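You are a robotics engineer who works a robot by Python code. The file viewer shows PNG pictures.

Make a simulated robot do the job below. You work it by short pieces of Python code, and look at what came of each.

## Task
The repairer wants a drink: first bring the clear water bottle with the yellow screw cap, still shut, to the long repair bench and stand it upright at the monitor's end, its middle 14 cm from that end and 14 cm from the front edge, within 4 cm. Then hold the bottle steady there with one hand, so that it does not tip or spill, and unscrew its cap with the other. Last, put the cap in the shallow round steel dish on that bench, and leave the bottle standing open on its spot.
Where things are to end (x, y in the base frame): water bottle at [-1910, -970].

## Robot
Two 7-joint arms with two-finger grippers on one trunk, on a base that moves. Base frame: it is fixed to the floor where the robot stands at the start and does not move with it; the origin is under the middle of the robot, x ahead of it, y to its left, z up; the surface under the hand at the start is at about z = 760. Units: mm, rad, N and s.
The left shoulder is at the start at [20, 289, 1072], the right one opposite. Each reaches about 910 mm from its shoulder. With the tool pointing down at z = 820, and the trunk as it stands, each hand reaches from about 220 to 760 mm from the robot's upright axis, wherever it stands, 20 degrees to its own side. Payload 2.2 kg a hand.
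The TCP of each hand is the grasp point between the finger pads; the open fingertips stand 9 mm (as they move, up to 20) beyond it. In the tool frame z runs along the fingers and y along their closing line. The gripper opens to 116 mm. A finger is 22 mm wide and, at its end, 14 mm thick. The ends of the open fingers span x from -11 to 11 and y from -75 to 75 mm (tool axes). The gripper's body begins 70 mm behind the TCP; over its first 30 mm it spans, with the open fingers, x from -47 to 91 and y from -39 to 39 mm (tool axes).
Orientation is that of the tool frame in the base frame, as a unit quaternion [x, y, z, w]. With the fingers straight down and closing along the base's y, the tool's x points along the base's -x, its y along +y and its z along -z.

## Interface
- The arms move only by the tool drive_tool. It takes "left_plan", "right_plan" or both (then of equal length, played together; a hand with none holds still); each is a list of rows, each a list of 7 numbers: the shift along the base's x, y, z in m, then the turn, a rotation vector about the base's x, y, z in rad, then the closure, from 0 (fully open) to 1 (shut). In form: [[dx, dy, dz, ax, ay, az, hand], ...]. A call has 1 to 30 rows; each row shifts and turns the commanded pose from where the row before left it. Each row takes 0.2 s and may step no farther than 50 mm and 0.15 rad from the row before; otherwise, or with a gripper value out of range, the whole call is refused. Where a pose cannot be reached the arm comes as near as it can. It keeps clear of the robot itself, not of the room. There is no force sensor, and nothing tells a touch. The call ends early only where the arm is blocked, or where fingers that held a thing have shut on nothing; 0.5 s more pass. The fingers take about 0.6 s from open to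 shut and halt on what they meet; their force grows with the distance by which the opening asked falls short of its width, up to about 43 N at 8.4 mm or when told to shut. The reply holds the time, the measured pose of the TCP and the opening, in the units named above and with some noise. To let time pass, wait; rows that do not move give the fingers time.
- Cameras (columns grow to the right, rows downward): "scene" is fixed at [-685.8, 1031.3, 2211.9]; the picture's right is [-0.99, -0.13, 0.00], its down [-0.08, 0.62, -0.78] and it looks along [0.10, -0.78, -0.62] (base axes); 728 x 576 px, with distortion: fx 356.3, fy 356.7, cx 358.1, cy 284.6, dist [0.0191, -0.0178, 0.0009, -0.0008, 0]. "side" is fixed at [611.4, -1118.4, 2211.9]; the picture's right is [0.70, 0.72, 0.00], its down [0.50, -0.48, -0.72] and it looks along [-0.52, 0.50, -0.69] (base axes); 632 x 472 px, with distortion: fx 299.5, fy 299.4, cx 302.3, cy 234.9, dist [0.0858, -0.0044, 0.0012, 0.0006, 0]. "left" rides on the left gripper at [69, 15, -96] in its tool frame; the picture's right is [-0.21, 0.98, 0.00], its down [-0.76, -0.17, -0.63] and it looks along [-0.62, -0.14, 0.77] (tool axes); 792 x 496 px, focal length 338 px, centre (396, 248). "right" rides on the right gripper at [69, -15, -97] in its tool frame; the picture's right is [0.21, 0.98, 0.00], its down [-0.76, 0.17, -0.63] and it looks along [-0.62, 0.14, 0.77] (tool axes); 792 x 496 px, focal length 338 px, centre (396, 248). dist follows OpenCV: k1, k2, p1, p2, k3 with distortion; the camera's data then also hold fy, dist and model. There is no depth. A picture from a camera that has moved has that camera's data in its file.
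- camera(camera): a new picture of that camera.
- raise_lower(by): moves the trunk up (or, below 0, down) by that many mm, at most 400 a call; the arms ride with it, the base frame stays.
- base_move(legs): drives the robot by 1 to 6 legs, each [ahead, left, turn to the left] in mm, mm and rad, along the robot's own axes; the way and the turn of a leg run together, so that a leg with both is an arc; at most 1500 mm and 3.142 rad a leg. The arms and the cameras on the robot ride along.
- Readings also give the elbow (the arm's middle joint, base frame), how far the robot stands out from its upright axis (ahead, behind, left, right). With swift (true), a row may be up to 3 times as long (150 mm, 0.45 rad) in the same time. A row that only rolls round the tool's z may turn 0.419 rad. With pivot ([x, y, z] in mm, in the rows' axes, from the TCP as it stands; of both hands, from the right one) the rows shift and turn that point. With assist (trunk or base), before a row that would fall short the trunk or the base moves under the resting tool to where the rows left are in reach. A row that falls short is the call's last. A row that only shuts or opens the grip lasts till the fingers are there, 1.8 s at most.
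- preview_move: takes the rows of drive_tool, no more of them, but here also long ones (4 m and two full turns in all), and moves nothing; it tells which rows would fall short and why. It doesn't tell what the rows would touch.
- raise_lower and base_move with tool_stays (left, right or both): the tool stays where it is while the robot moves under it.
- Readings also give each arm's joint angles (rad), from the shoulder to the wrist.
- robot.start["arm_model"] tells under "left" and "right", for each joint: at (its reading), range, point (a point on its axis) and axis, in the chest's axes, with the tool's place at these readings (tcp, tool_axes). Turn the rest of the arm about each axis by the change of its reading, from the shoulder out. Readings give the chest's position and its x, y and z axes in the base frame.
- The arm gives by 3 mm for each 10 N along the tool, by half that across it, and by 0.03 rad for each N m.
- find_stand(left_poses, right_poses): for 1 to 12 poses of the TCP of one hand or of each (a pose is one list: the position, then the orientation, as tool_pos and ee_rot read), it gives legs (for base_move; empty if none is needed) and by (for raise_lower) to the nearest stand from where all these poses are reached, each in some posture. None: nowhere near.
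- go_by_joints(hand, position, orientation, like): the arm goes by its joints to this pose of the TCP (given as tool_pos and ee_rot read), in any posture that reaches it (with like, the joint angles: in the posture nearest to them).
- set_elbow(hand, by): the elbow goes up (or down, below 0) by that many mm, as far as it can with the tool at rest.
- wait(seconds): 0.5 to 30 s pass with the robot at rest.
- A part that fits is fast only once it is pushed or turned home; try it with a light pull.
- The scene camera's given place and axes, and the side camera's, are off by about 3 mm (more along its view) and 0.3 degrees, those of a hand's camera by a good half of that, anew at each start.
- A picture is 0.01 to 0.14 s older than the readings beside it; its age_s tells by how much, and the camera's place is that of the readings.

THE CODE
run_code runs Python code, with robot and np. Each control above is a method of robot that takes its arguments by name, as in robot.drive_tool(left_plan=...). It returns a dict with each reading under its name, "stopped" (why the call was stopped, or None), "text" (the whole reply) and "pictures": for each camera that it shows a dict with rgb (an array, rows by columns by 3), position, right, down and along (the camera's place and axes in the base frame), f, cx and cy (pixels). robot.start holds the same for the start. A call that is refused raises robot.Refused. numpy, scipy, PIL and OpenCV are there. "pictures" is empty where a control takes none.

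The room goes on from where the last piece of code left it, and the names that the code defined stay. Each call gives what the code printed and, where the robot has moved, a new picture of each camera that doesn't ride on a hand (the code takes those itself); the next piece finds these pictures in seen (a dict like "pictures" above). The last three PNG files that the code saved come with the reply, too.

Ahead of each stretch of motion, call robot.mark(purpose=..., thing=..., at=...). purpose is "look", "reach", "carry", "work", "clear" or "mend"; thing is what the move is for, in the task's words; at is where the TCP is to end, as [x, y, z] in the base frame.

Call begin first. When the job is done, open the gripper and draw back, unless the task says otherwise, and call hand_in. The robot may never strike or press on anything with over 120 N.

Request:
begin()

```text
The code runs in /workdir/runs/start0.
time: 0.0
left_tool_pos: [559.0, 118.9, 1206.4]
left_ee_rot: [0.0, 1.0, 0.002, -0.002]
left_width: 114.6
left_joint angles: [2.567, -0.14, 0.316, 0.897, -0.058, -1.656, 0.335]
left_elbow: [239.6, 231.6, 1358.8]
right_tool_pos: [355.4, -314.7, 1172.8]
right_ee_rot: [0.0, 1.0, 0.0, -0.002]
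right_width: 114.6
right_joint angles: [2.967, 0.759, 0.71, 1.915, -0.681, -1.621, 0.745]
right_elbow: [91.4, -524.0, 1341.1]
trunk travel left (down, up): [-215.0, 275.0]
robot x, y, heading: [0.2, 1.9, 0.001]
stands out: [608.0, 274.0, 351.0, 611.0]
chest position: [4.2, -3.3, 1070.8]
chest axes: [[1.0, 0.0, -0.0034], [0.0, 1.0, 0.002], [0.0034, -0.002, 1.0]]
at 0 s; pictures: scene, side
```

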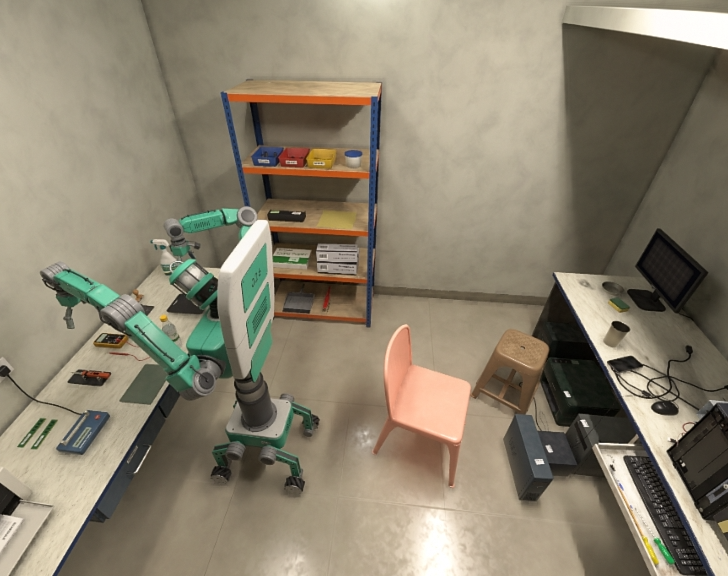

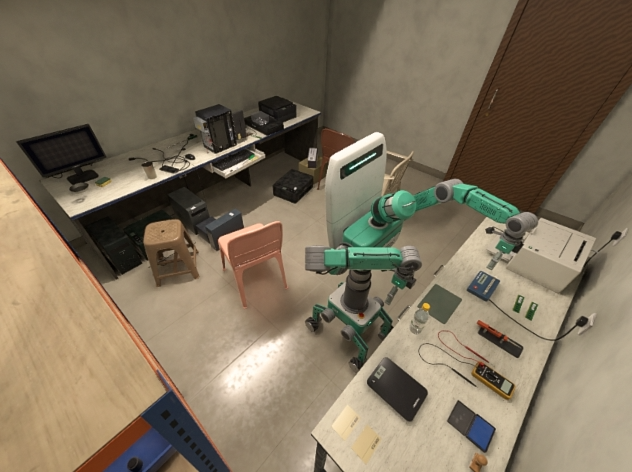

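```python
import numpy as np, cv2
from PIL import Image
S=robot.start
print(S.keys())
for k,v in S.items():
    if k not in('pictures',): print(k,v)
for k,p in S['pictures'].items():
    print(k,{a:b for a,b in p.items() if a!='rgb'})
def crop(p,box,sc,name):
    im=Image.fromarray(p['rgb'] if isinstance(p,dict) else p).crop(box)
    im=im.resize((int(im.width*sc),int(im.height*sc)),Image.BICUBIC); im.save(name)
P=S['pictures']
crop(P['scene'],(0,0,728,576),2,'a.png')
crop(P['side'],(0,0,632,472),2.3,'b.png')
```

```text
dict_keys(['stopped', 'text', 'time', 'left_tool_pos', 'left_ee_rot', 'left_width', 'left_joint angles', 'left_elbow', 'right_tool_pos', 'right_ee_rot', 'right_width', 'right_joint angles', 'right_elbow', 'trunk travel left (down, up)', 'robot x, y, heading', 'stands out', 'chest position', 'chest axes', 'pictures', 'arm_model'])
stopped None
text time: 0.0
left_tool_pos: [559.0, 118.9, 1206.4]
left_ee_rot: [0.0, 1.0, 0.002, -0.002]
left_width: 114.6
left_joint angles: [2.567, -0.14, 0.316, 0.897, -0.058, -1.656, 0.335]
left_elbow: [239.6, 231.6, 1358.8]
right_tool_pos: [355.4, -314.7, 1172.8]
right_ee_rot: [0.0, 1.0, 0.0, -0.002]
right_width: 114.6
right_joint angles: [2.967, 0.759, 0.71, 1.915, -0.681, -1.621, 0.745]
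right_elbow: [91.4, -524.0, 1341.1]
trunk travel left (down, up): [-215.0, 275.0]
robot x, y, heading: [0.2, 1.9, 0.001]
stands out: [608.0, 274.0, 351.0, 611.0]
chest position: [4.2, -3.3, 1070.8]
chest axes: [[1.0, 0.0, -0.0034], [0.0, 1.0, 0.002], [0.0034, -0.002, 1.0]]
time 0.0
left_tool_pos [559.0, 118.9, 1206.4]
left_ee_rot [0.0, 1.0, 0.002, -0.002]
left_width 114.6
left_joint angles [2.567, -0.14, 0.316, 0.897, -0.058, -1.656, 0.335]
left_elbow [239.6, 231.6, 1358.8]
right_tool_pos [355.4, -314.7, 1172.8]
right_ee_rot [0.0, 1.0, 0.0, -0.002]
right_width 114.6
right_joint angles [2.967, 0.759, 0.71, 1.915, -0.681, -1.621, 0.745]
right_elbow [91.4, -524.0, 1341.1]
trunk travel left (down, up) [-215.0, 275.0]
robot x, y, heading [0.2, 1.9, 0.001]
stands out [608.0, 274.0, 351.0, 611.0]
chest position [4.2, -3.3, 1070.8]
chest axes [[1.0, 0.0, -0.0034], [0.0, 1.0, 0.002], [0.0034, -0.002, 1.0]]
arm_model {'left': {'at': [2.56738, -0.14015, 0.31556, 0.89623, -0.05725, -1.65597, 0.33458], 'range': [[-1.15192, 2.96706], [-0.40143, 2.56563], [-2.56563, 2.56563], [0.03491, 2.51327], [-2.86234, 2.86234], [-2.00713, 2.00713], [-3.00197, 3.00197]], 'point': [[16.3, 217.8, 0.7], [16.3, 290.8, 0.5], [74.8, 275.7, 91.5], [235.4, 230.9, 286.7], [334.4, 198.4, 327.6], [549.3, 123.6, 348.5], [549.6, 123.5, 293.5]], 'axis': [[0.0, -1.0, 0.002], [-0.8415, 0.0011, 0.5403], [-0.535, 0.138, -0.8335], [0.3329, 0.9412, -0.0579], [-0.9406, 0.3271, -0.0914], [-0.3285, -0.9445, 0.0009], [-0.0057, 0.003, 1.0]], 'slides': [False, False, False, False, False, False, False], 'tcp': [550.5, 123.0, 140.9], 'tool_axes': [[-1.0, 0.0002, -0.0057], [0.0002, 1.0, -0.003], [0.0057, -0.003, -1.0]]}, 'right': {'at': [2.96706, 0.75835, 0.71035, 1.91393, -0.68085, -1.62106, 0.74491], 'range': [[-1.15192, 2.96706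], [-0.40143, 2.56563], [-2.56563, 2.56563], [0.03491, 2.51327], [-2.86234, 2.86234], [-2.00713, 2.00713], [-3.00197, 3.00197]], 'point': [[16.3, -213.4, 1.5], [16.3, -286.4, 1.7], [29.8, -361.3, 79.9], [87.1, -521.4, 272.3], [178.3, -463.8, 302.3], [346.0, -309.0, 314.3], [346.3, -309.2, 259.3]], 'axis': [[0.0, -1.0, 0.002], [0.9854, -0.0004, -0.1704], [0.1237, -0.6863, 0.7167], [-0.5537, 0.5517, 0.6238], [0.7339, 0.6772, 0.0525], [0.6779, -0.7351, 0.0062], [0.0058, -0.0031, -1.0]], 'slides': [False, False, False, False, False, False, False], 'tcp': [347.2, -309.7, 106.7], 'tool_axes': [[-1.0, 0.0, -0.0058], [0.0, 1.0, -0.0031], [0.0058, -0.0031, -1.0]]}}
scene {'position': array([-685.8, 1031.3, 2211.9]), 'right': array([-0.9917, -0.1288,  0.    ]), 'down': array([-0.0799,  0.6154, -0.7842]), 'along': array([ 0.101 , -0.7776, -0.6206]), 'f': 356.3, 'cx': 358.1, 'cy': 284.6, 'fy': 356.7, 'dist': array([ 0.0191, -0.0178,  0.0009, -0.0008,  0.    ]), 'model': 'radial', 'age_s': 0.082}
right {'position': array([ 287.2, -329. , 1267.6]), 'right': array([-2.135e-01,  9.769e-01, -5.000e-04]), 'down': array([0.7562, 0.1656, 0.633 ]), 'along': array([ 0.6185,  0.1348, -0.7741]), 'f': 337.5, 'cx': 396.0, 'cy': 248.0, 'age_s': 0.074}
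left {'position': array([ 489.6,  133.7, 1302.7]), 'right': array([2.165e-01, 9.763e-01, 2.000e-04]), 'down': array([ 0.7576, -0.1681,  0.6307]), 'along': array([ 0.6158, -0.1363, -0.7761]), 'f': 337.5, 'cx': 396.0, 'cy': 248.0, 'age_s': 0.078}
side {'position': array([  611.4, -1118.4,  2211.9]), 'right': array([0.6978, 0.7163, 0.    ]), 'down': array([ 0.4967, -0.4838, -0.7206]), 'along': array([-0.5161,  0.5028, -0.6934]), 'f': 299.5, 'cx': 302.3, 'cy': 234.9, 'fy': 299.4, 'dist': array([ 0.0858, -0.0044,  0.0012,  0.0006,  0.    ]), 'model': 'radial', 'age_s': 0.063}
at 0 s; pictures: a.png, b.png
```

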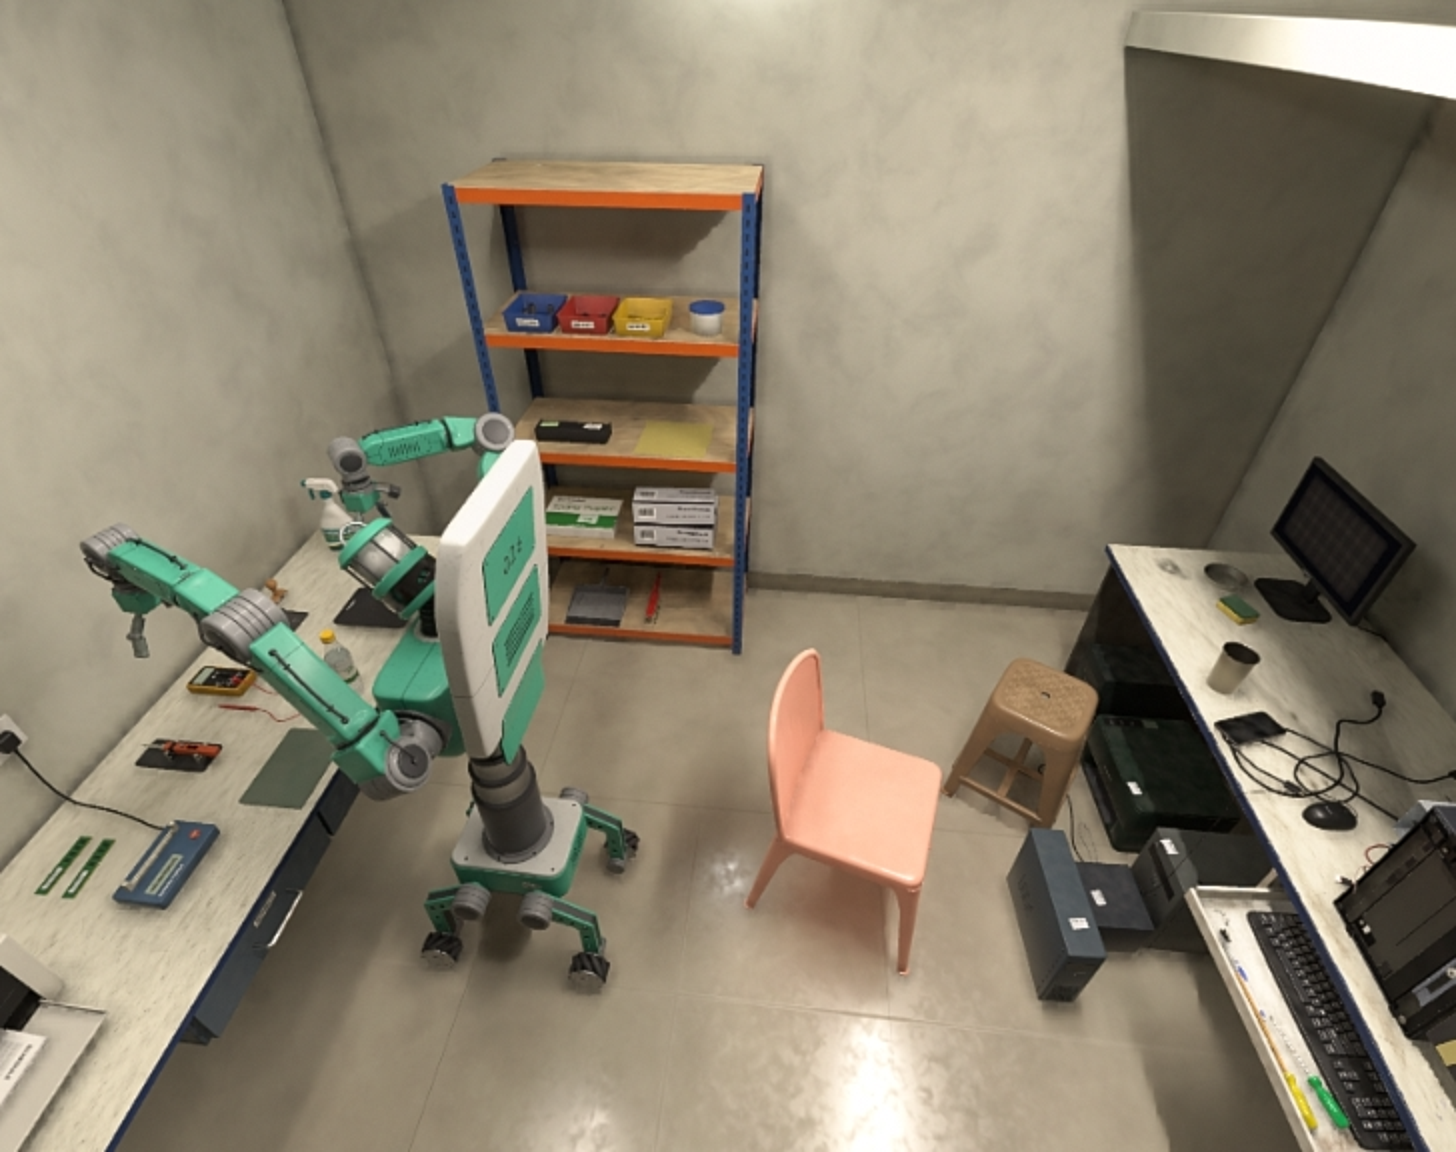

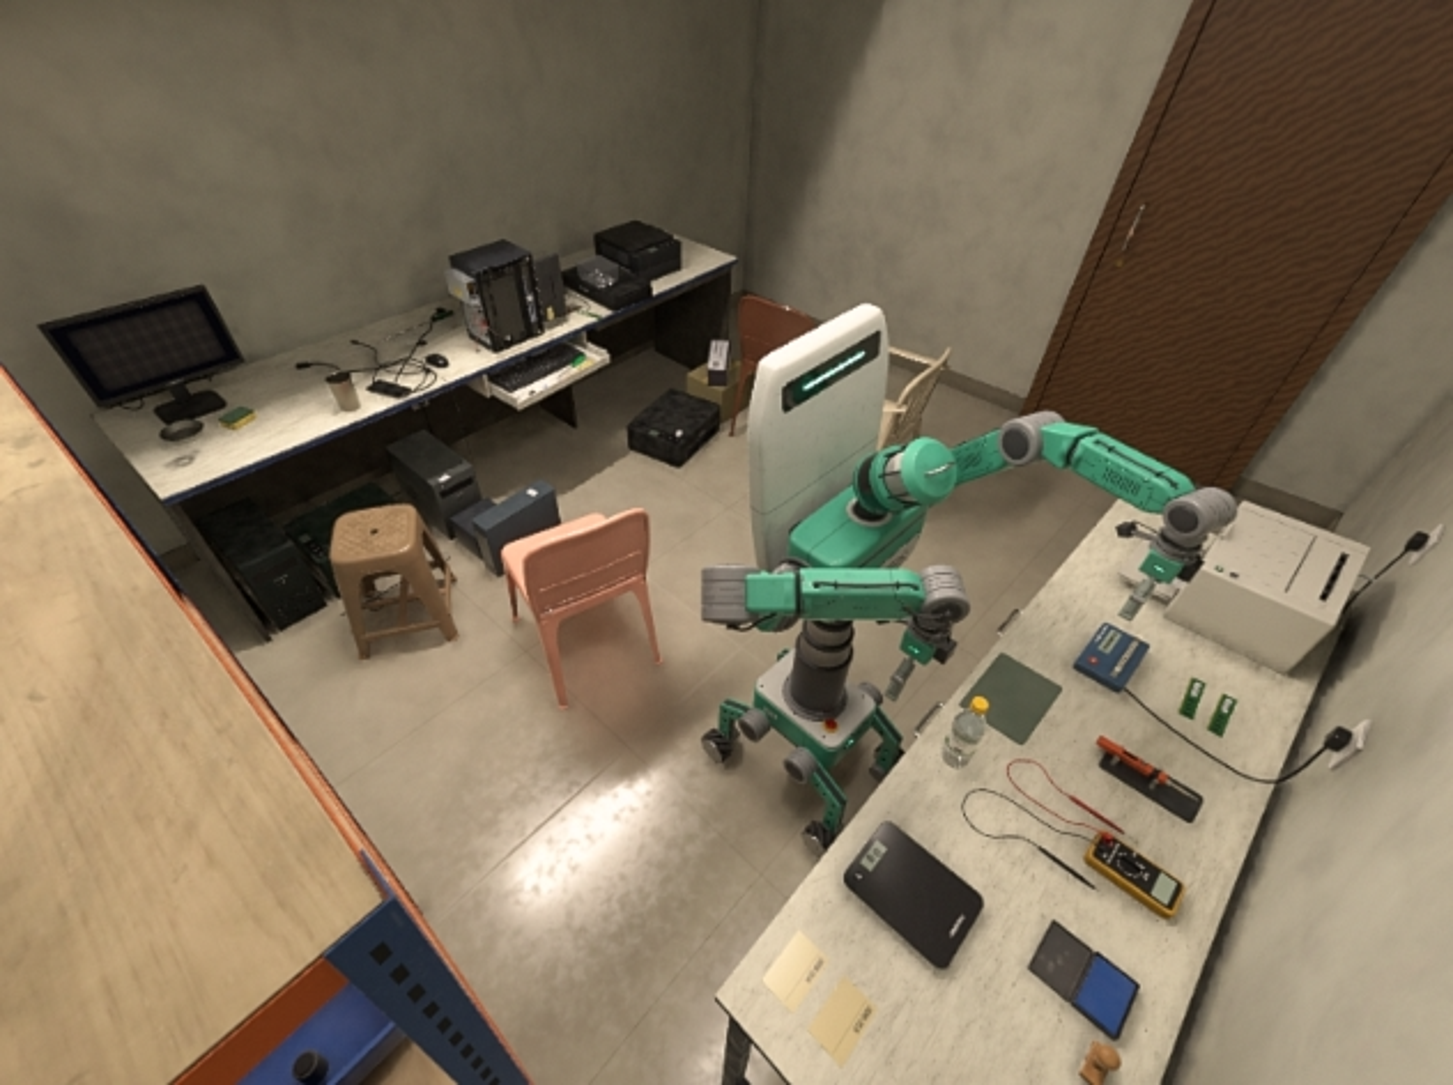

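```python
crop(P['right'],(0,0,792,496),1.6,'a.png')
crop(P['left'],(0,0,792,496),1.6,'b.png')
crop(P['side'],(390,285,450,350),14,'c.png')
```

```text
at 0 s; pictures: a.png, b.png, c.png
```

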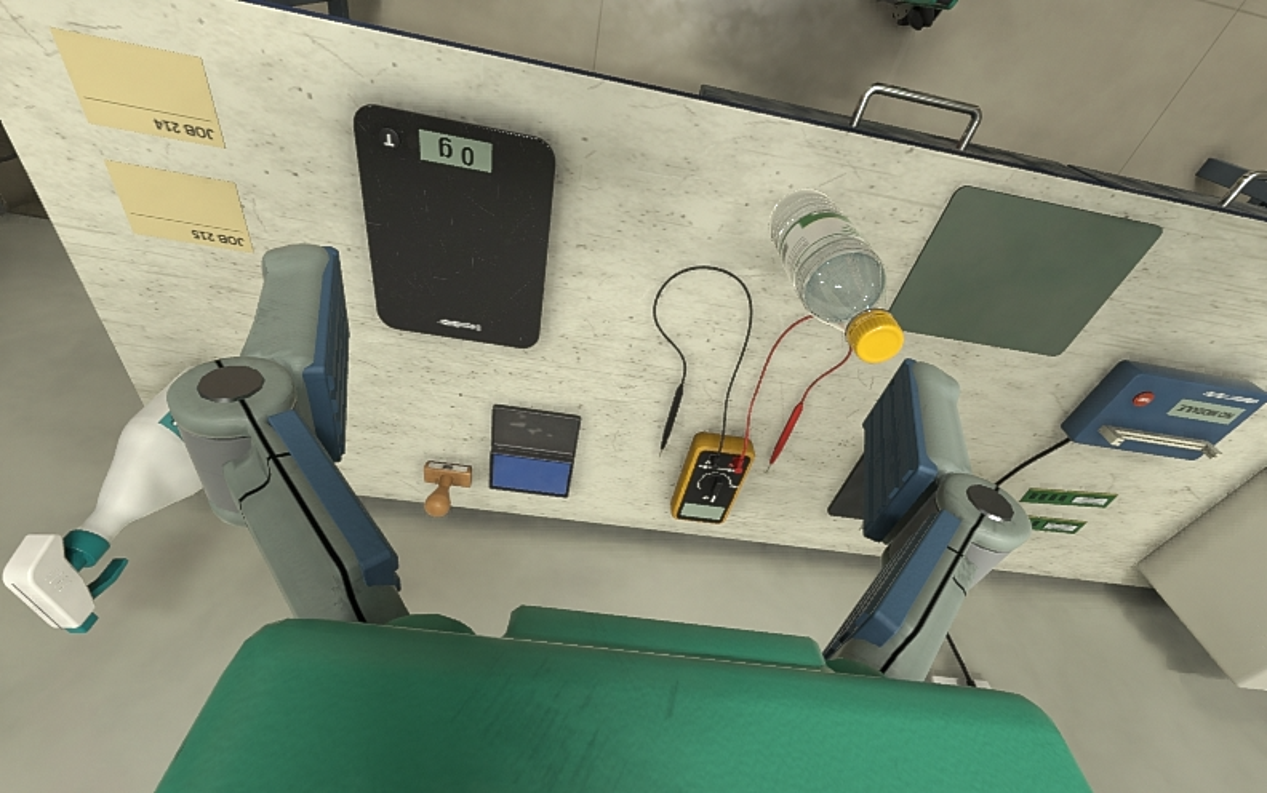

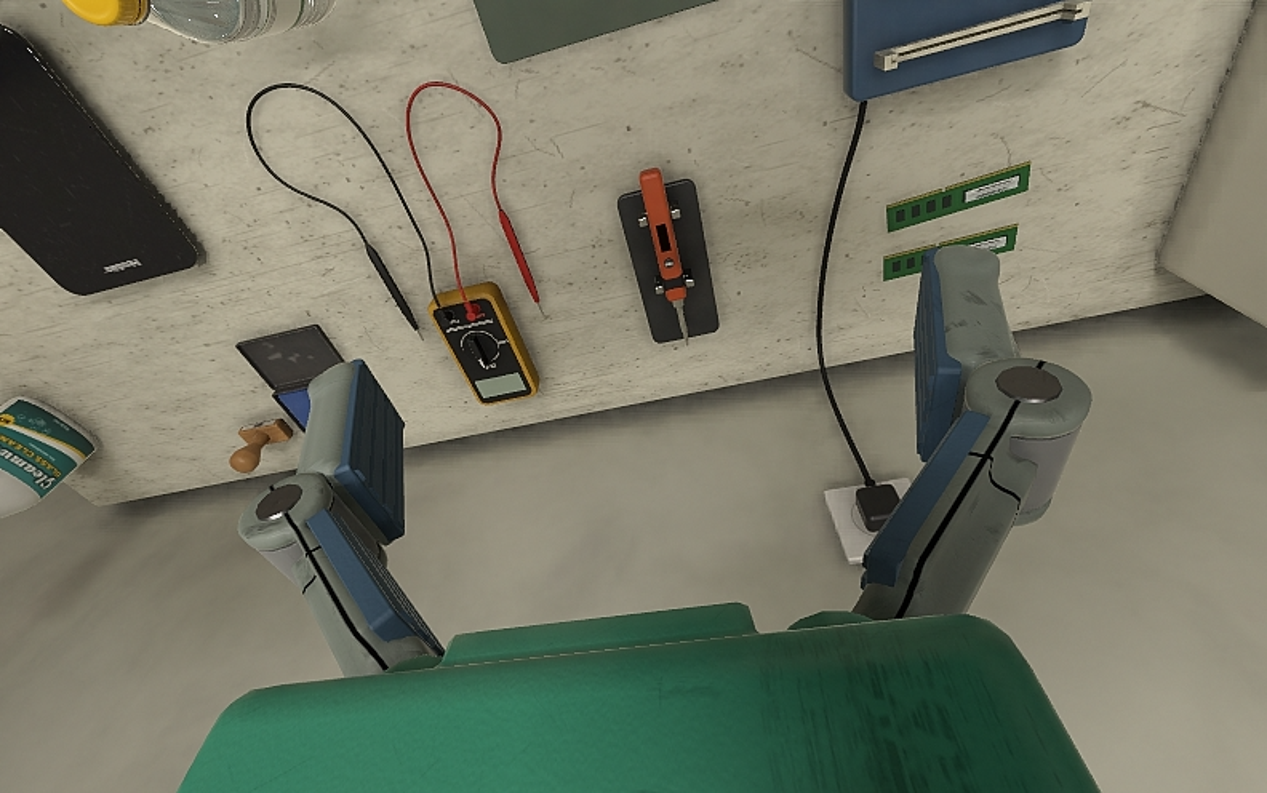

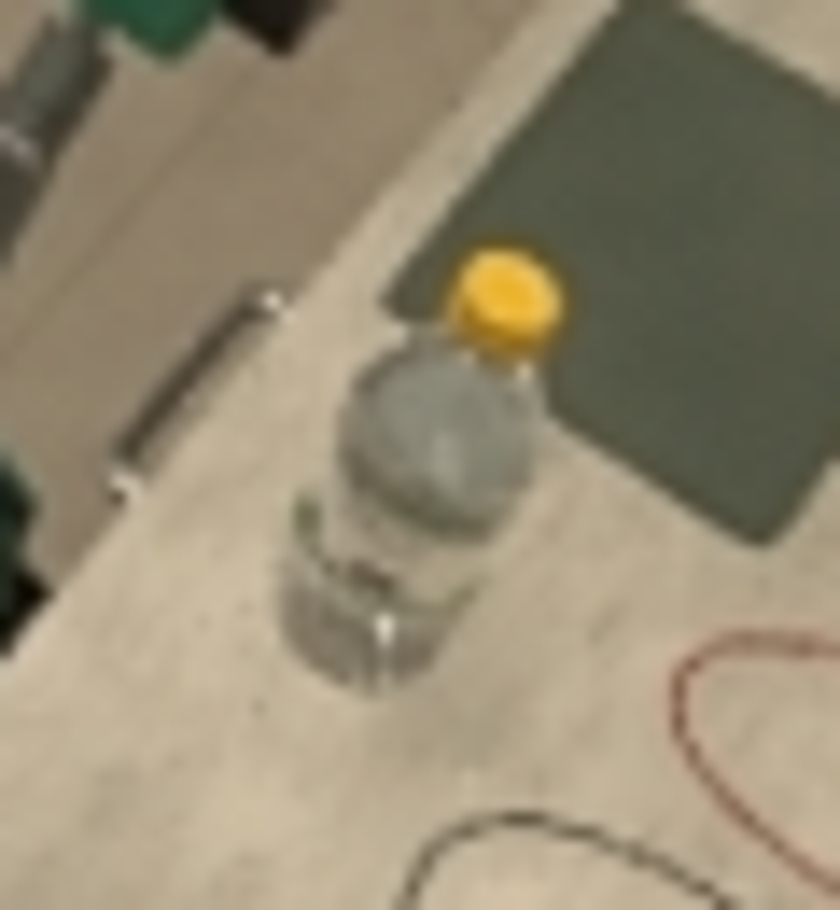

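```python
from scipy.spatial.transform import Rotation as Rot
def ray(p,u,v):
    fy=p.get('fy',p['f'])
    if 'dist' in p:
        K=np.array([[p['f'],0,p['cx']],[0,fy,p['cy']],[0,0,1.]])
        x,y=cv2.undistortPoints(np.array([[[u,v]]],float),K,np.array(p['dist'],float))[0,0]
    else: x,y=(u-p['cx'])/p['f'],(v-p['cy'])/fy
    d=np.array(p['along'])+x*np.array(p['right'])+y*np.array(p['down'])
    return np.array(p['position'],float),d/np.linalg.norm(d)
def onz(p,u,v,z):
    o,d=ray(p,u,v); return o+d*(z-o[2])/d[2]
def tri(*obs):
    A=np.zeros((3,3));b=np.zeros(3);R=[]
    for p,u,v in obs:
        o,d=ray(p,u,v);M=np.eye(3)-np.outer(d,d);A+=M;b+=M@o;R.append((o,M))
    x=np.linalg.solve(A,b)
    return x.round(1),[round(float(np.linalg.norm(M@(x-o))),1) for o,M in R]
def proj(p,X):
    X=np.atleast_2d(np.array(X,float))-p['position']
    z=X@p['along'];x=X@p['right']/z;y=X@p['down']/z
    if 'dist' in p:
        k1,k2,p1,p2,k3=p['dist'];r2=x*x+y*y;g=1+k1*r2+k2*r2**2+k3*r2**3
        x,y=x*g+2*p1*x*y+p2*(r2+2*x*x),y*g+p1*(r2+2*y*y)+2*p2*x*y
    return np.c_[p['cx']+p['f']*x,p['cy']+p.get('fy',p['f'])*y]
def view(p,box,sc,name,lines=(),step=10):
    im=Image.fromarray(p['rgb']).crop(box)
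    a=np.array(im.resize((int(im.width*sc),int(im.height*sc)),Image.BICUBIC))
    f=lambda u,v:((u-box[0]+.5)*sc-.5,(v-box[1]+.5)*sc-.5)
    if step:
        for u in range(-(-box[0]//step)*step,box[2],step):
            x=int(round(f(u,0)[0]));cv2.line(a,(x,0),(x,10),(255,0,255),1);cv2.putText(a,str(u),(x-12,22),0,.4,(255,0,255),1)
        for v in range(-(-box[1]//step)*step,box[3],step):
            y=int(round(f(0,v)[1]));cv2.line(a,(0,y),(10,y),(255,0,255),1);cv2.putText(a,str(v),(12,y+4),0,.4,(255,0,255),1)
    for L in lines:
        uv=proj(p,L);pts=np.array([f(*q) for q in uv])
        cv2.polylines(a,[(pts*16).round().astype(np.int32)],False,(255,0,0),1,cv2.LINE_AA,4)
    Image.fromarray(a).save(name)
def circ(c,r,n=48):
    t=np.linspace(0,2*np.pi,n);return np.array(c,float)+np.c_[r*np.cos(t),r*np.sin(t),0*t]
view(P['right'],(460,100,590,240),7,'a.png')
view(P['scene'],(145,300,195,355),16,'b.png')
view(P['scene'],(530,220,728,400),6,'c.png')
print(tri((P['right'],549,212),(P['side'],426,305.3),(P['scene'],163.3,316.5)))
```

```text
(array([ 441.6, -136.3,  977.2]), [2.2, 2.8, 4.1])
at 0 s; pictures: a.png, b.png, c.png
```

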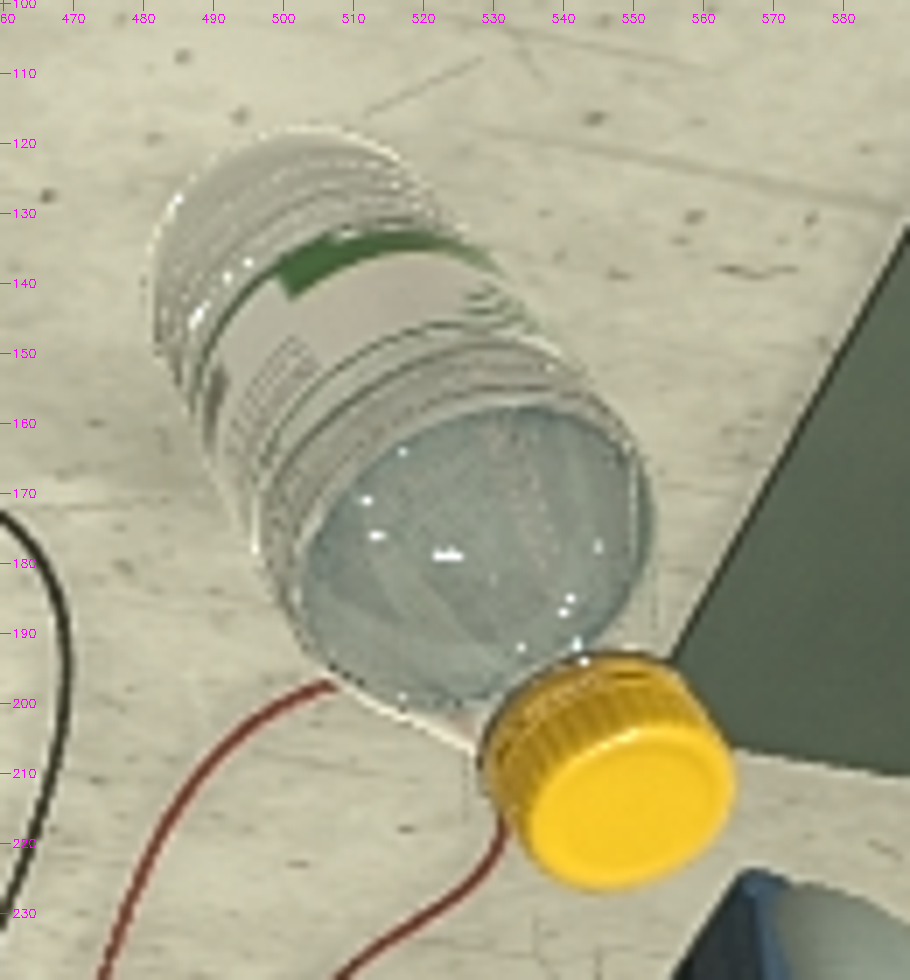

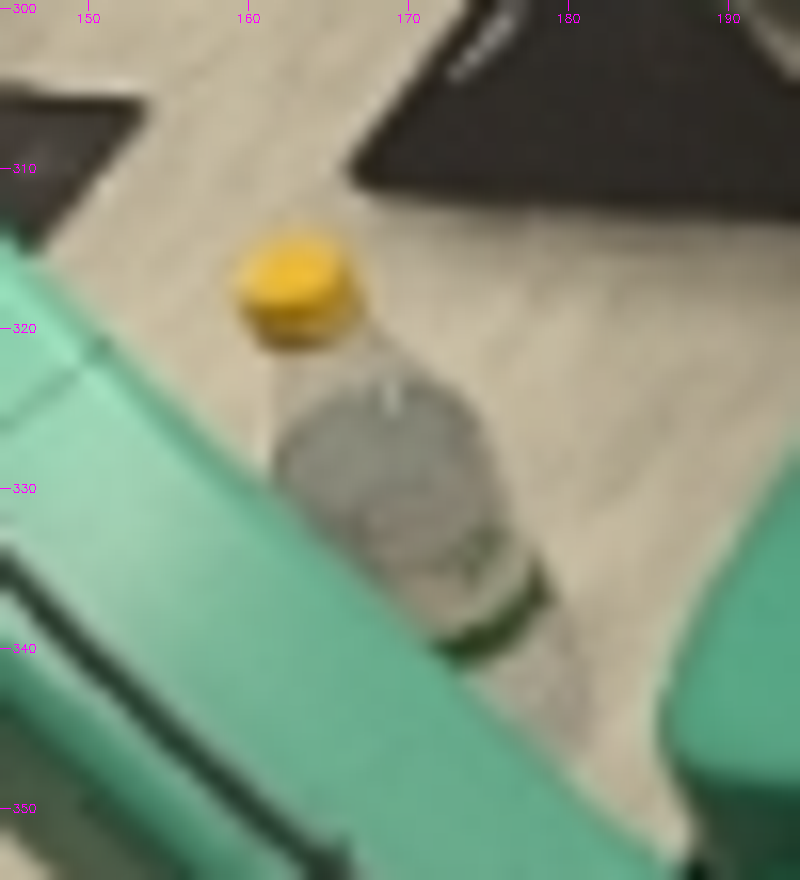

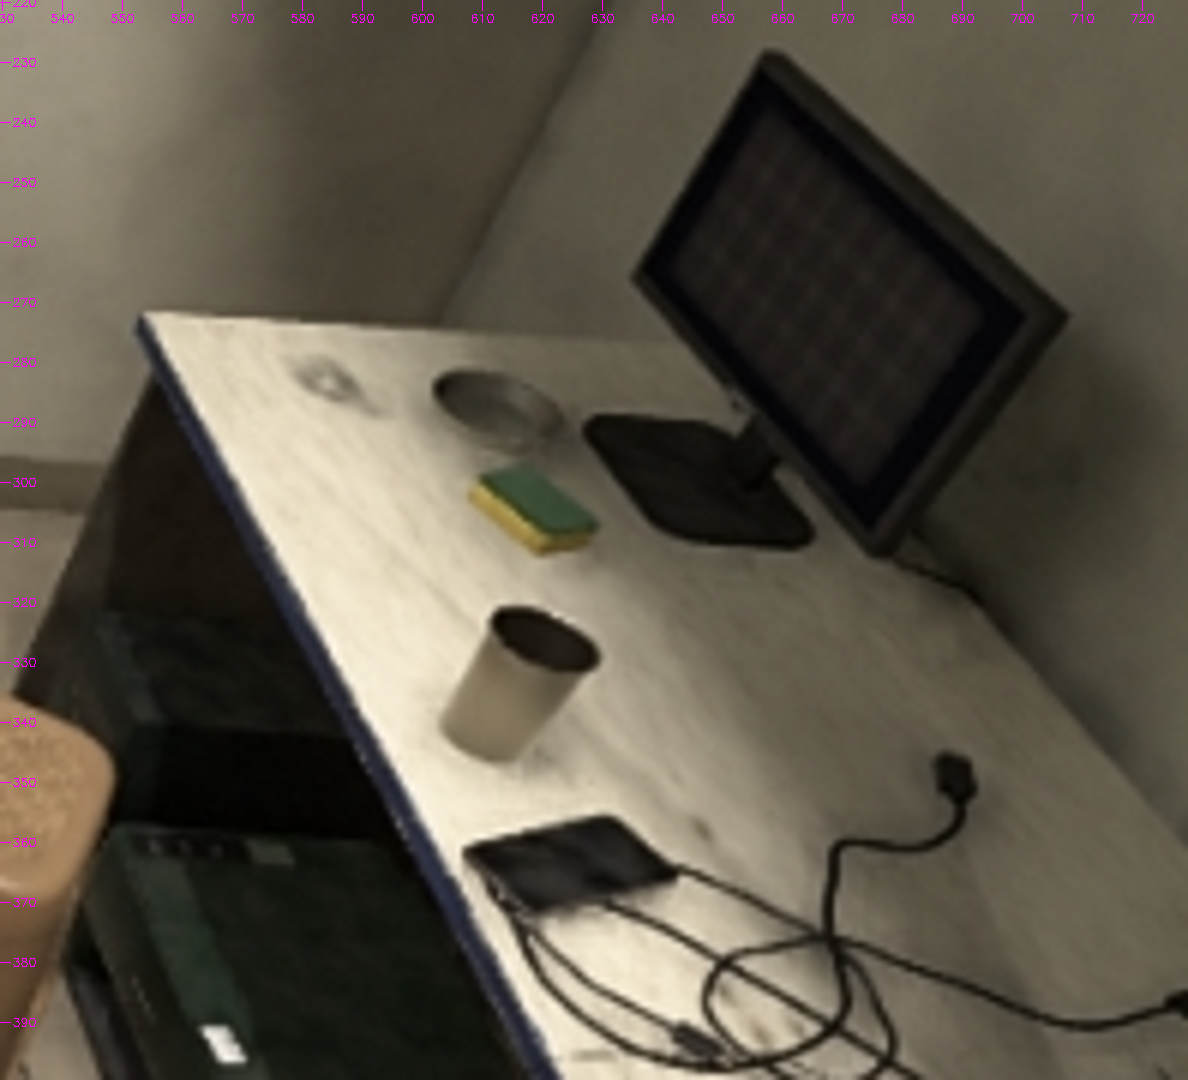

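```python
view(P['side'],(10,110,170,240),7,'b.png')
for z in (965,970,975,980):
    print(z,onz(P['right'],549.5,214.5,z))
for z in (760,765):print(onz(P['right'],501.5,138,z))
c=onz(P['right'],549.5,214.5,975)
x,y=c[:2]
view(P['right'],(460,100,590,240),7,'a.png',[circ([x,y,975],15),circ([x,y,957],16),circ([x,y,762],31),circ([x,y,890],32)])
# top-down maps
def topdown(p,z,xr=(-2600,1000),yr=(-2000,1200),s=3):
    xs=np.arange(xr[0],xr[1],s);ys=np.arange(yr[1],yr[0],-s)
    X,Y=np.meshgrid(xs,ys);pts=np.c_[X.ravel(),Y.ravel(),np.full(X.size,z)]
    uv=proj(p,pts).astype(np.float32); 
    d=pts-p['position'];zz=d@p['along'];bad=(zz/np.linalg.norm(d,axis=1))<0.5;uv[bad]=-10
    a=cv2.remap(p['rgb'],uv[:,0].reshape(X.shape),uv[:,1].reshape(X.shape),cv2.INTER_CUBIC)
    for x in range(-(-xr[0]//200)*200,xr[1],200):
        u=int((x-xr[0])/s);a[:,u]=(a[:,u]*.6+np.array([0,100,100])).astype(np.uint8);cv2.putText(a,str(x),(u+1,12),0,.38,(255,255,0),1)
    for y in range(-(-yr[0]//200)*200+200,yr[1],200):
        v=int((yr[1]-y)/s);a[v]=(a[v]*.6+np.array([0,100,100])).astype(np.uint8);cv2.putText(a,str(y),(1,v-2),0,.38,(255,255,0),1)
    return a
Image.fromarray(topdown(P['scene'],0)).save('c.png')
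```

```text
965 [ 448.53340252 -125.61638831  965.        ]
970 [ 445.86761596 -128.97698996  970.        ]
975 [ 443.2018294  -132.33759161  975.        ]
980 [ 440.53604284 -135.69819325  980.        ]
[ 445.23951756 -129.08075802  760.        ]
[ 443.68278472 -131.05001769  765.        ]
at 0 s; pictures: b.png, a.png, c.png
```

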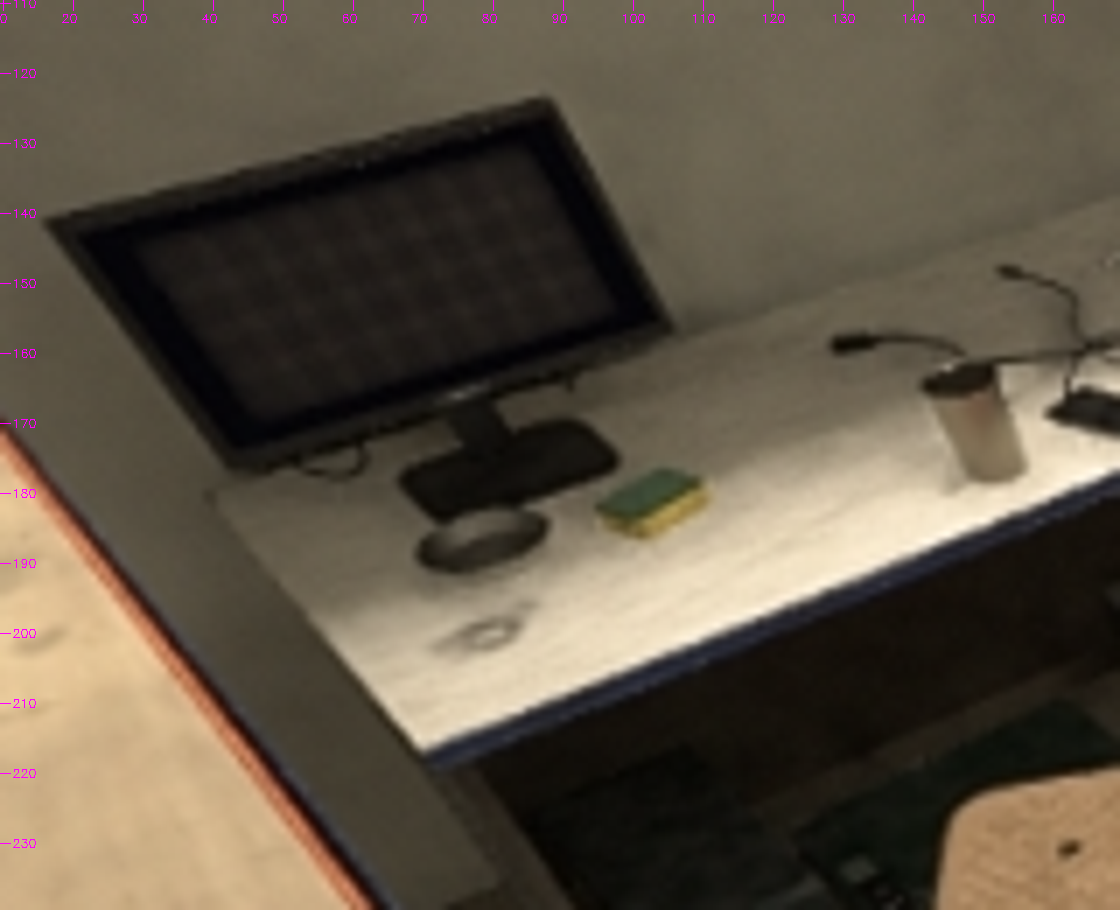

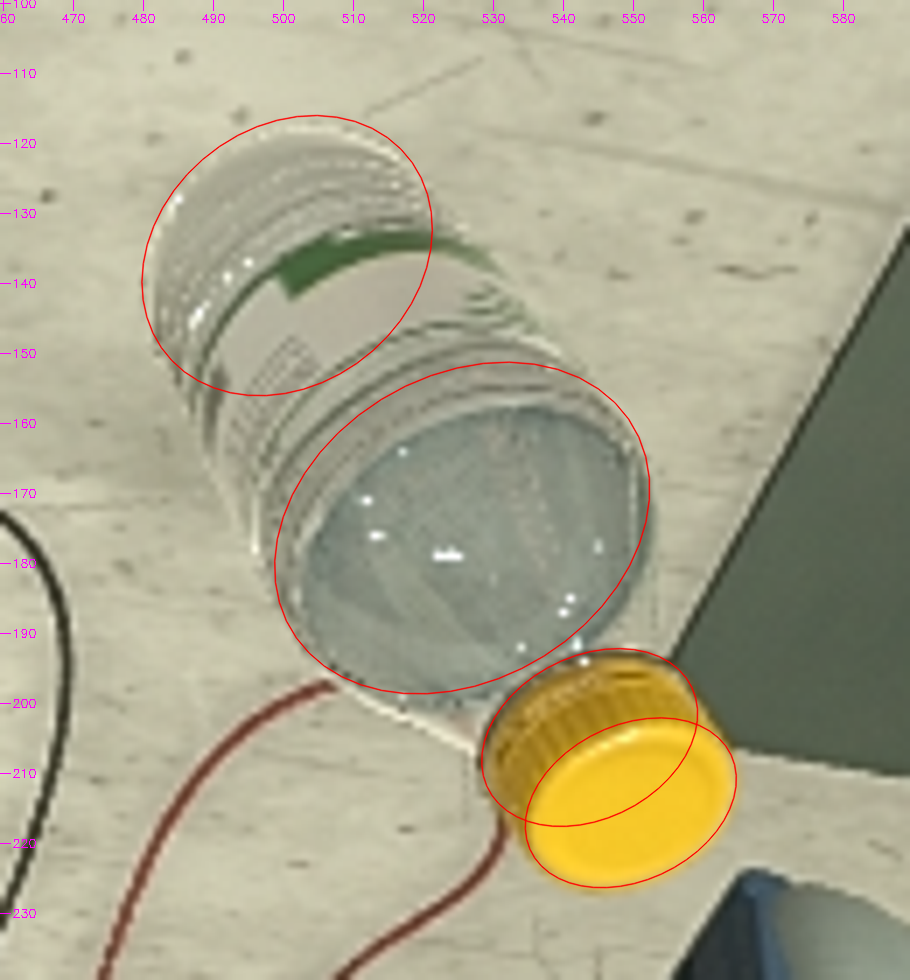

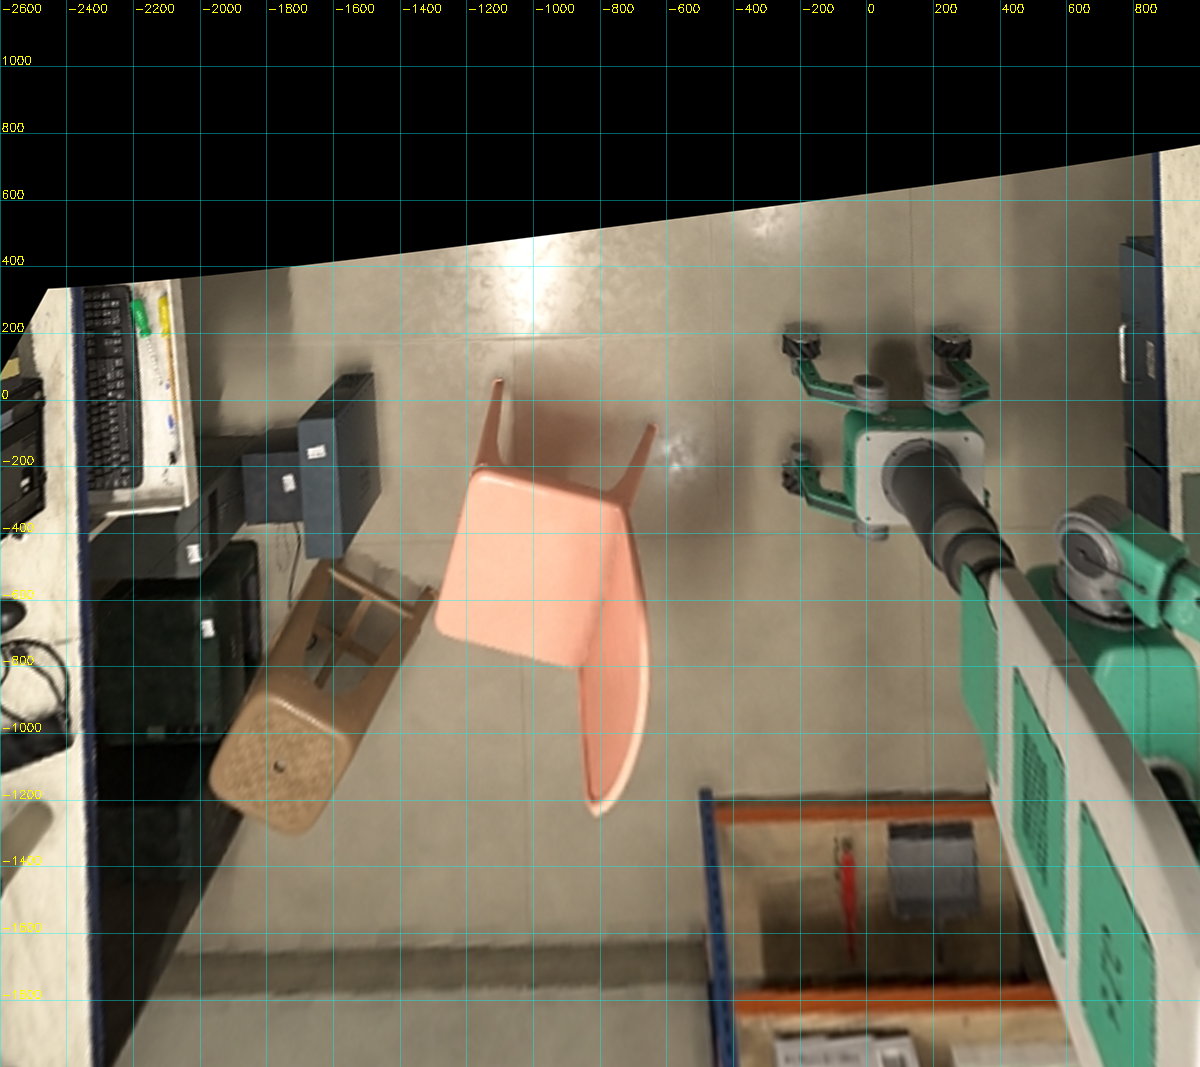

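```python
sc,sd=P['scene'],P['side']
Image.fromarray(topdown(P['side'],0)).save('c.png')
print('corner',tri((sc,553.5,271.7),(sd,70.5,217)))
print('dish',tri((sc,612.5,287.5),(sd,79,186.3)))
print('sponge',tri((sc,619,303),(sd,102.7,180.5)))
print('stain',tri((sc,584,283.3),(sd,79.7,199.8)))
print('cup top',tri((sc,620.5,326.3),(sd,147.3,164)))
print('mon TL',tri((sc,657,228),(sd,16.5,141)),'TR',tri((sc,703,272),(sd,88.5,124)))
print('mon BL',tri((sc,635,266),(sd,42.5,177.5)),'BR',tri((sc,675,312),(sd,106.5,156.5)))
print('stool top',tri((sc,522.5,347),(sd,162.3,230.8)))
view(sc,(360,300,570,510),5,'a.png')
view(sd,(130,200,310,320),6,'b.png')
```

```text
corner (array([-1768.8, -1118.1,   750.3]), [0.6, 0.6])
dish (array([-2076.8,  -953.8,   777.8]), [4.5, 4.5])
sponge (array([-2049.8,  -796.7,   777. ]), [1.9, 1.9])
stain (array([-1929.8, -1006.7,   754.7]), [3.5, 3.5])
cup top (array([-1883.5,  -476.1,   874.3]), [1.6, 1.6])
mon TL (array([-2242.5, -1104. ,  1138.3]), [3.5, 3.5]) TR (array([-2254. ,  -661.2,  1132.4]), [4.5, 4.5])
mon BL (array([-2247.9, -1111.3,   848.2]), [1.0, 1.0]) BR (array([-2255.6,  -657.7,   855. ]), [2.1, 2.1])
stool top (array([-1541.5,  -656.8,   463.7]), [3.3, 3.3])
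at 0 s; pictures: c.png, a.png, b.png
```

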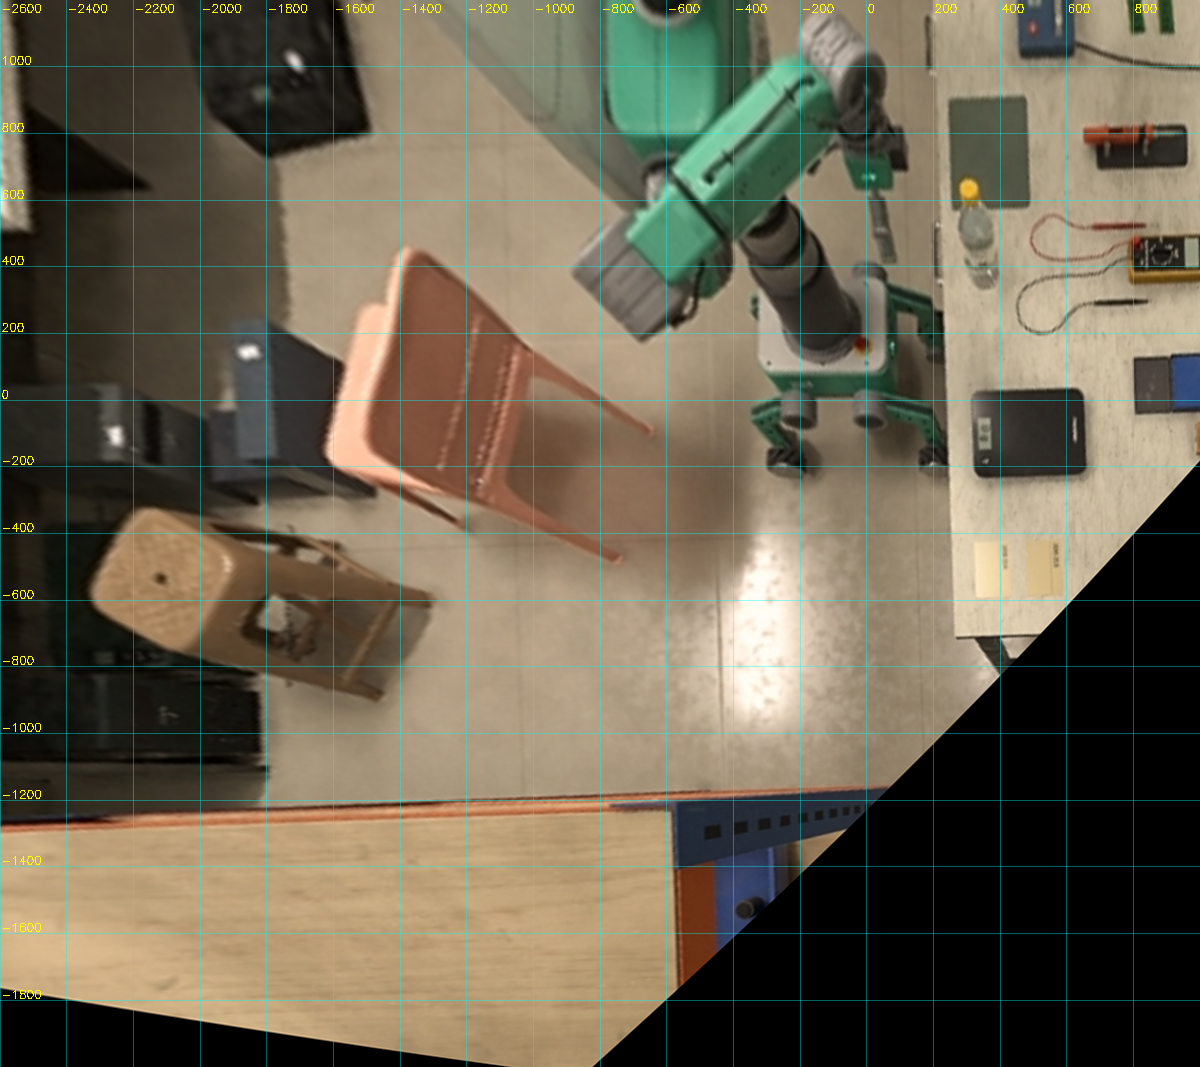

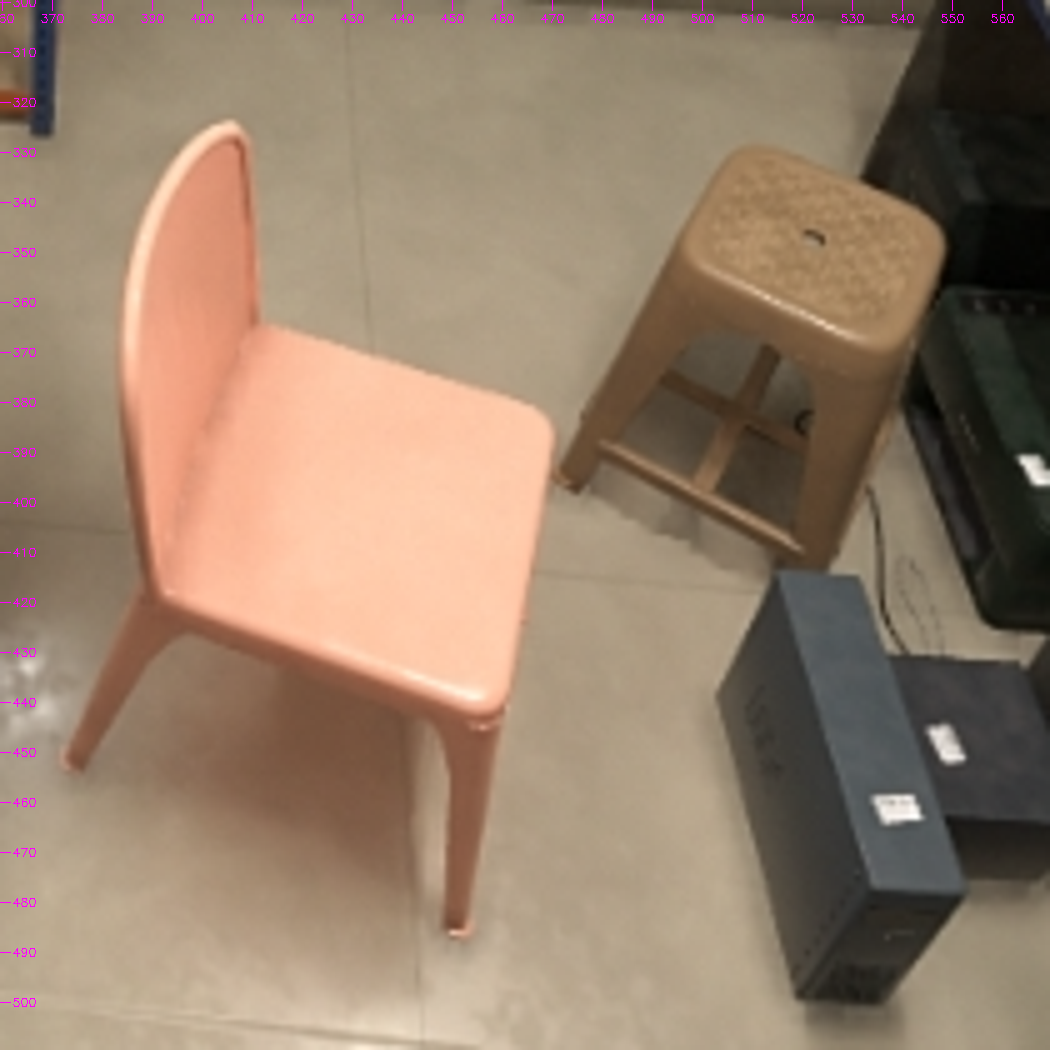

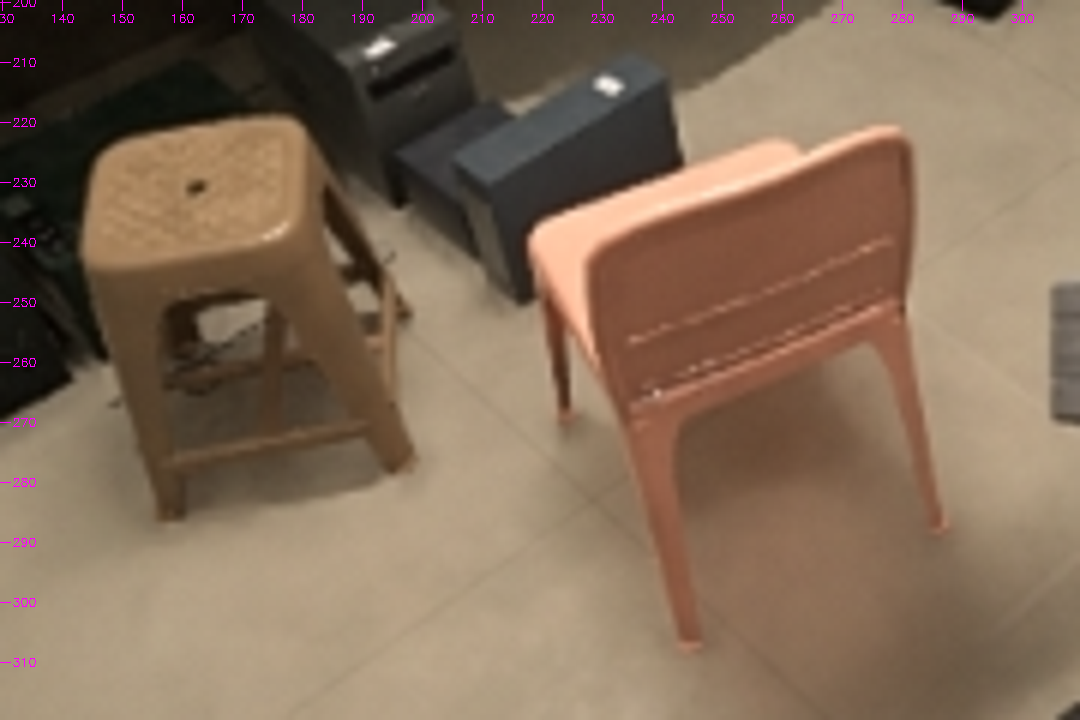

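```python
print('chair legs scene',onz(sc,374,453,0),onz(sc,451.3,486.5,0))
print('chair legs side',onz(sd,286,288,0),onz(sd,244.5,308,0),onz(sd,224,269.5,0))
print('chair top',tri((sc,405,325),(sd,229,242)),tri((sc,385,370),(sd,279,221.5)))
print('stool legs',onz(sd,158,285.5,0),onz(sd,196.5,277.5,0),onz(sd,197,252.5,0),onz(sc,473,397,0))
print('shelf foot',onz(sc,366,326.5,0),onz(sc,370.3,326.5,0))
for u,v in((380,293.5),(450,298.5),(540,304.5)):print('wall',onz(sc,u,v,0))
view(sc,(195,380,335,510),7,'a.png',[[[sx*260,sy*230,0] for sx,sy in((1,1),(1,-1),(-1,-1),(-1,1),(1,1))]])
view(sd,(295,270,405,380),8,'b.png',[[[sx*260,sy*230,0] for sx,sy in((1,1),(1,-1),(-1,-1),(-1,1),(1,1))]])
view(sc,(340,60,580,340),4,'c.png',[[[-500,-1168,0],[-500,-1168,1800]],[[-500,-1630,0],[-2000,-1630,0]]],20)
```

```text
chair legs scene [-642.86010349  -73.68005431    0.        ] [-1107.19674222    62.94823652     0.        ]
chair legs side [-644.94744933  -98.55697629    0.        ] [-738.20202506 -484.71132853    0.        ] [-1213.77831228  -373.66056589     0.        ]
chair top (array([-768.9, -465.8,  751.6]), [5.0, 5.0]) (array([-672.8, -103.1,  779.7]), [0.5, 0.5])
stool legs [-1466.95752998  -887.69080297     0.        ] [-1309.30972967  -604.09281422     0.        ] [-1585.25396769  -440.2709567      0.        ] [-1305.98241312  -565.72783392     0.        ]
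shelf foot [ -469.68982331 -1166.76413833     0.        ] [ -506.82181056 -1171.58602423     0.        ]
wall [ -554.32820888 -1629.78543442     0.        ]
wall [-1221.63066823 -1641.92103839     0.        ]
wall [-2046.08842497 -1663.82124151     0.        ]
at 0 s; pictures: a.png, b.png, c.png
```

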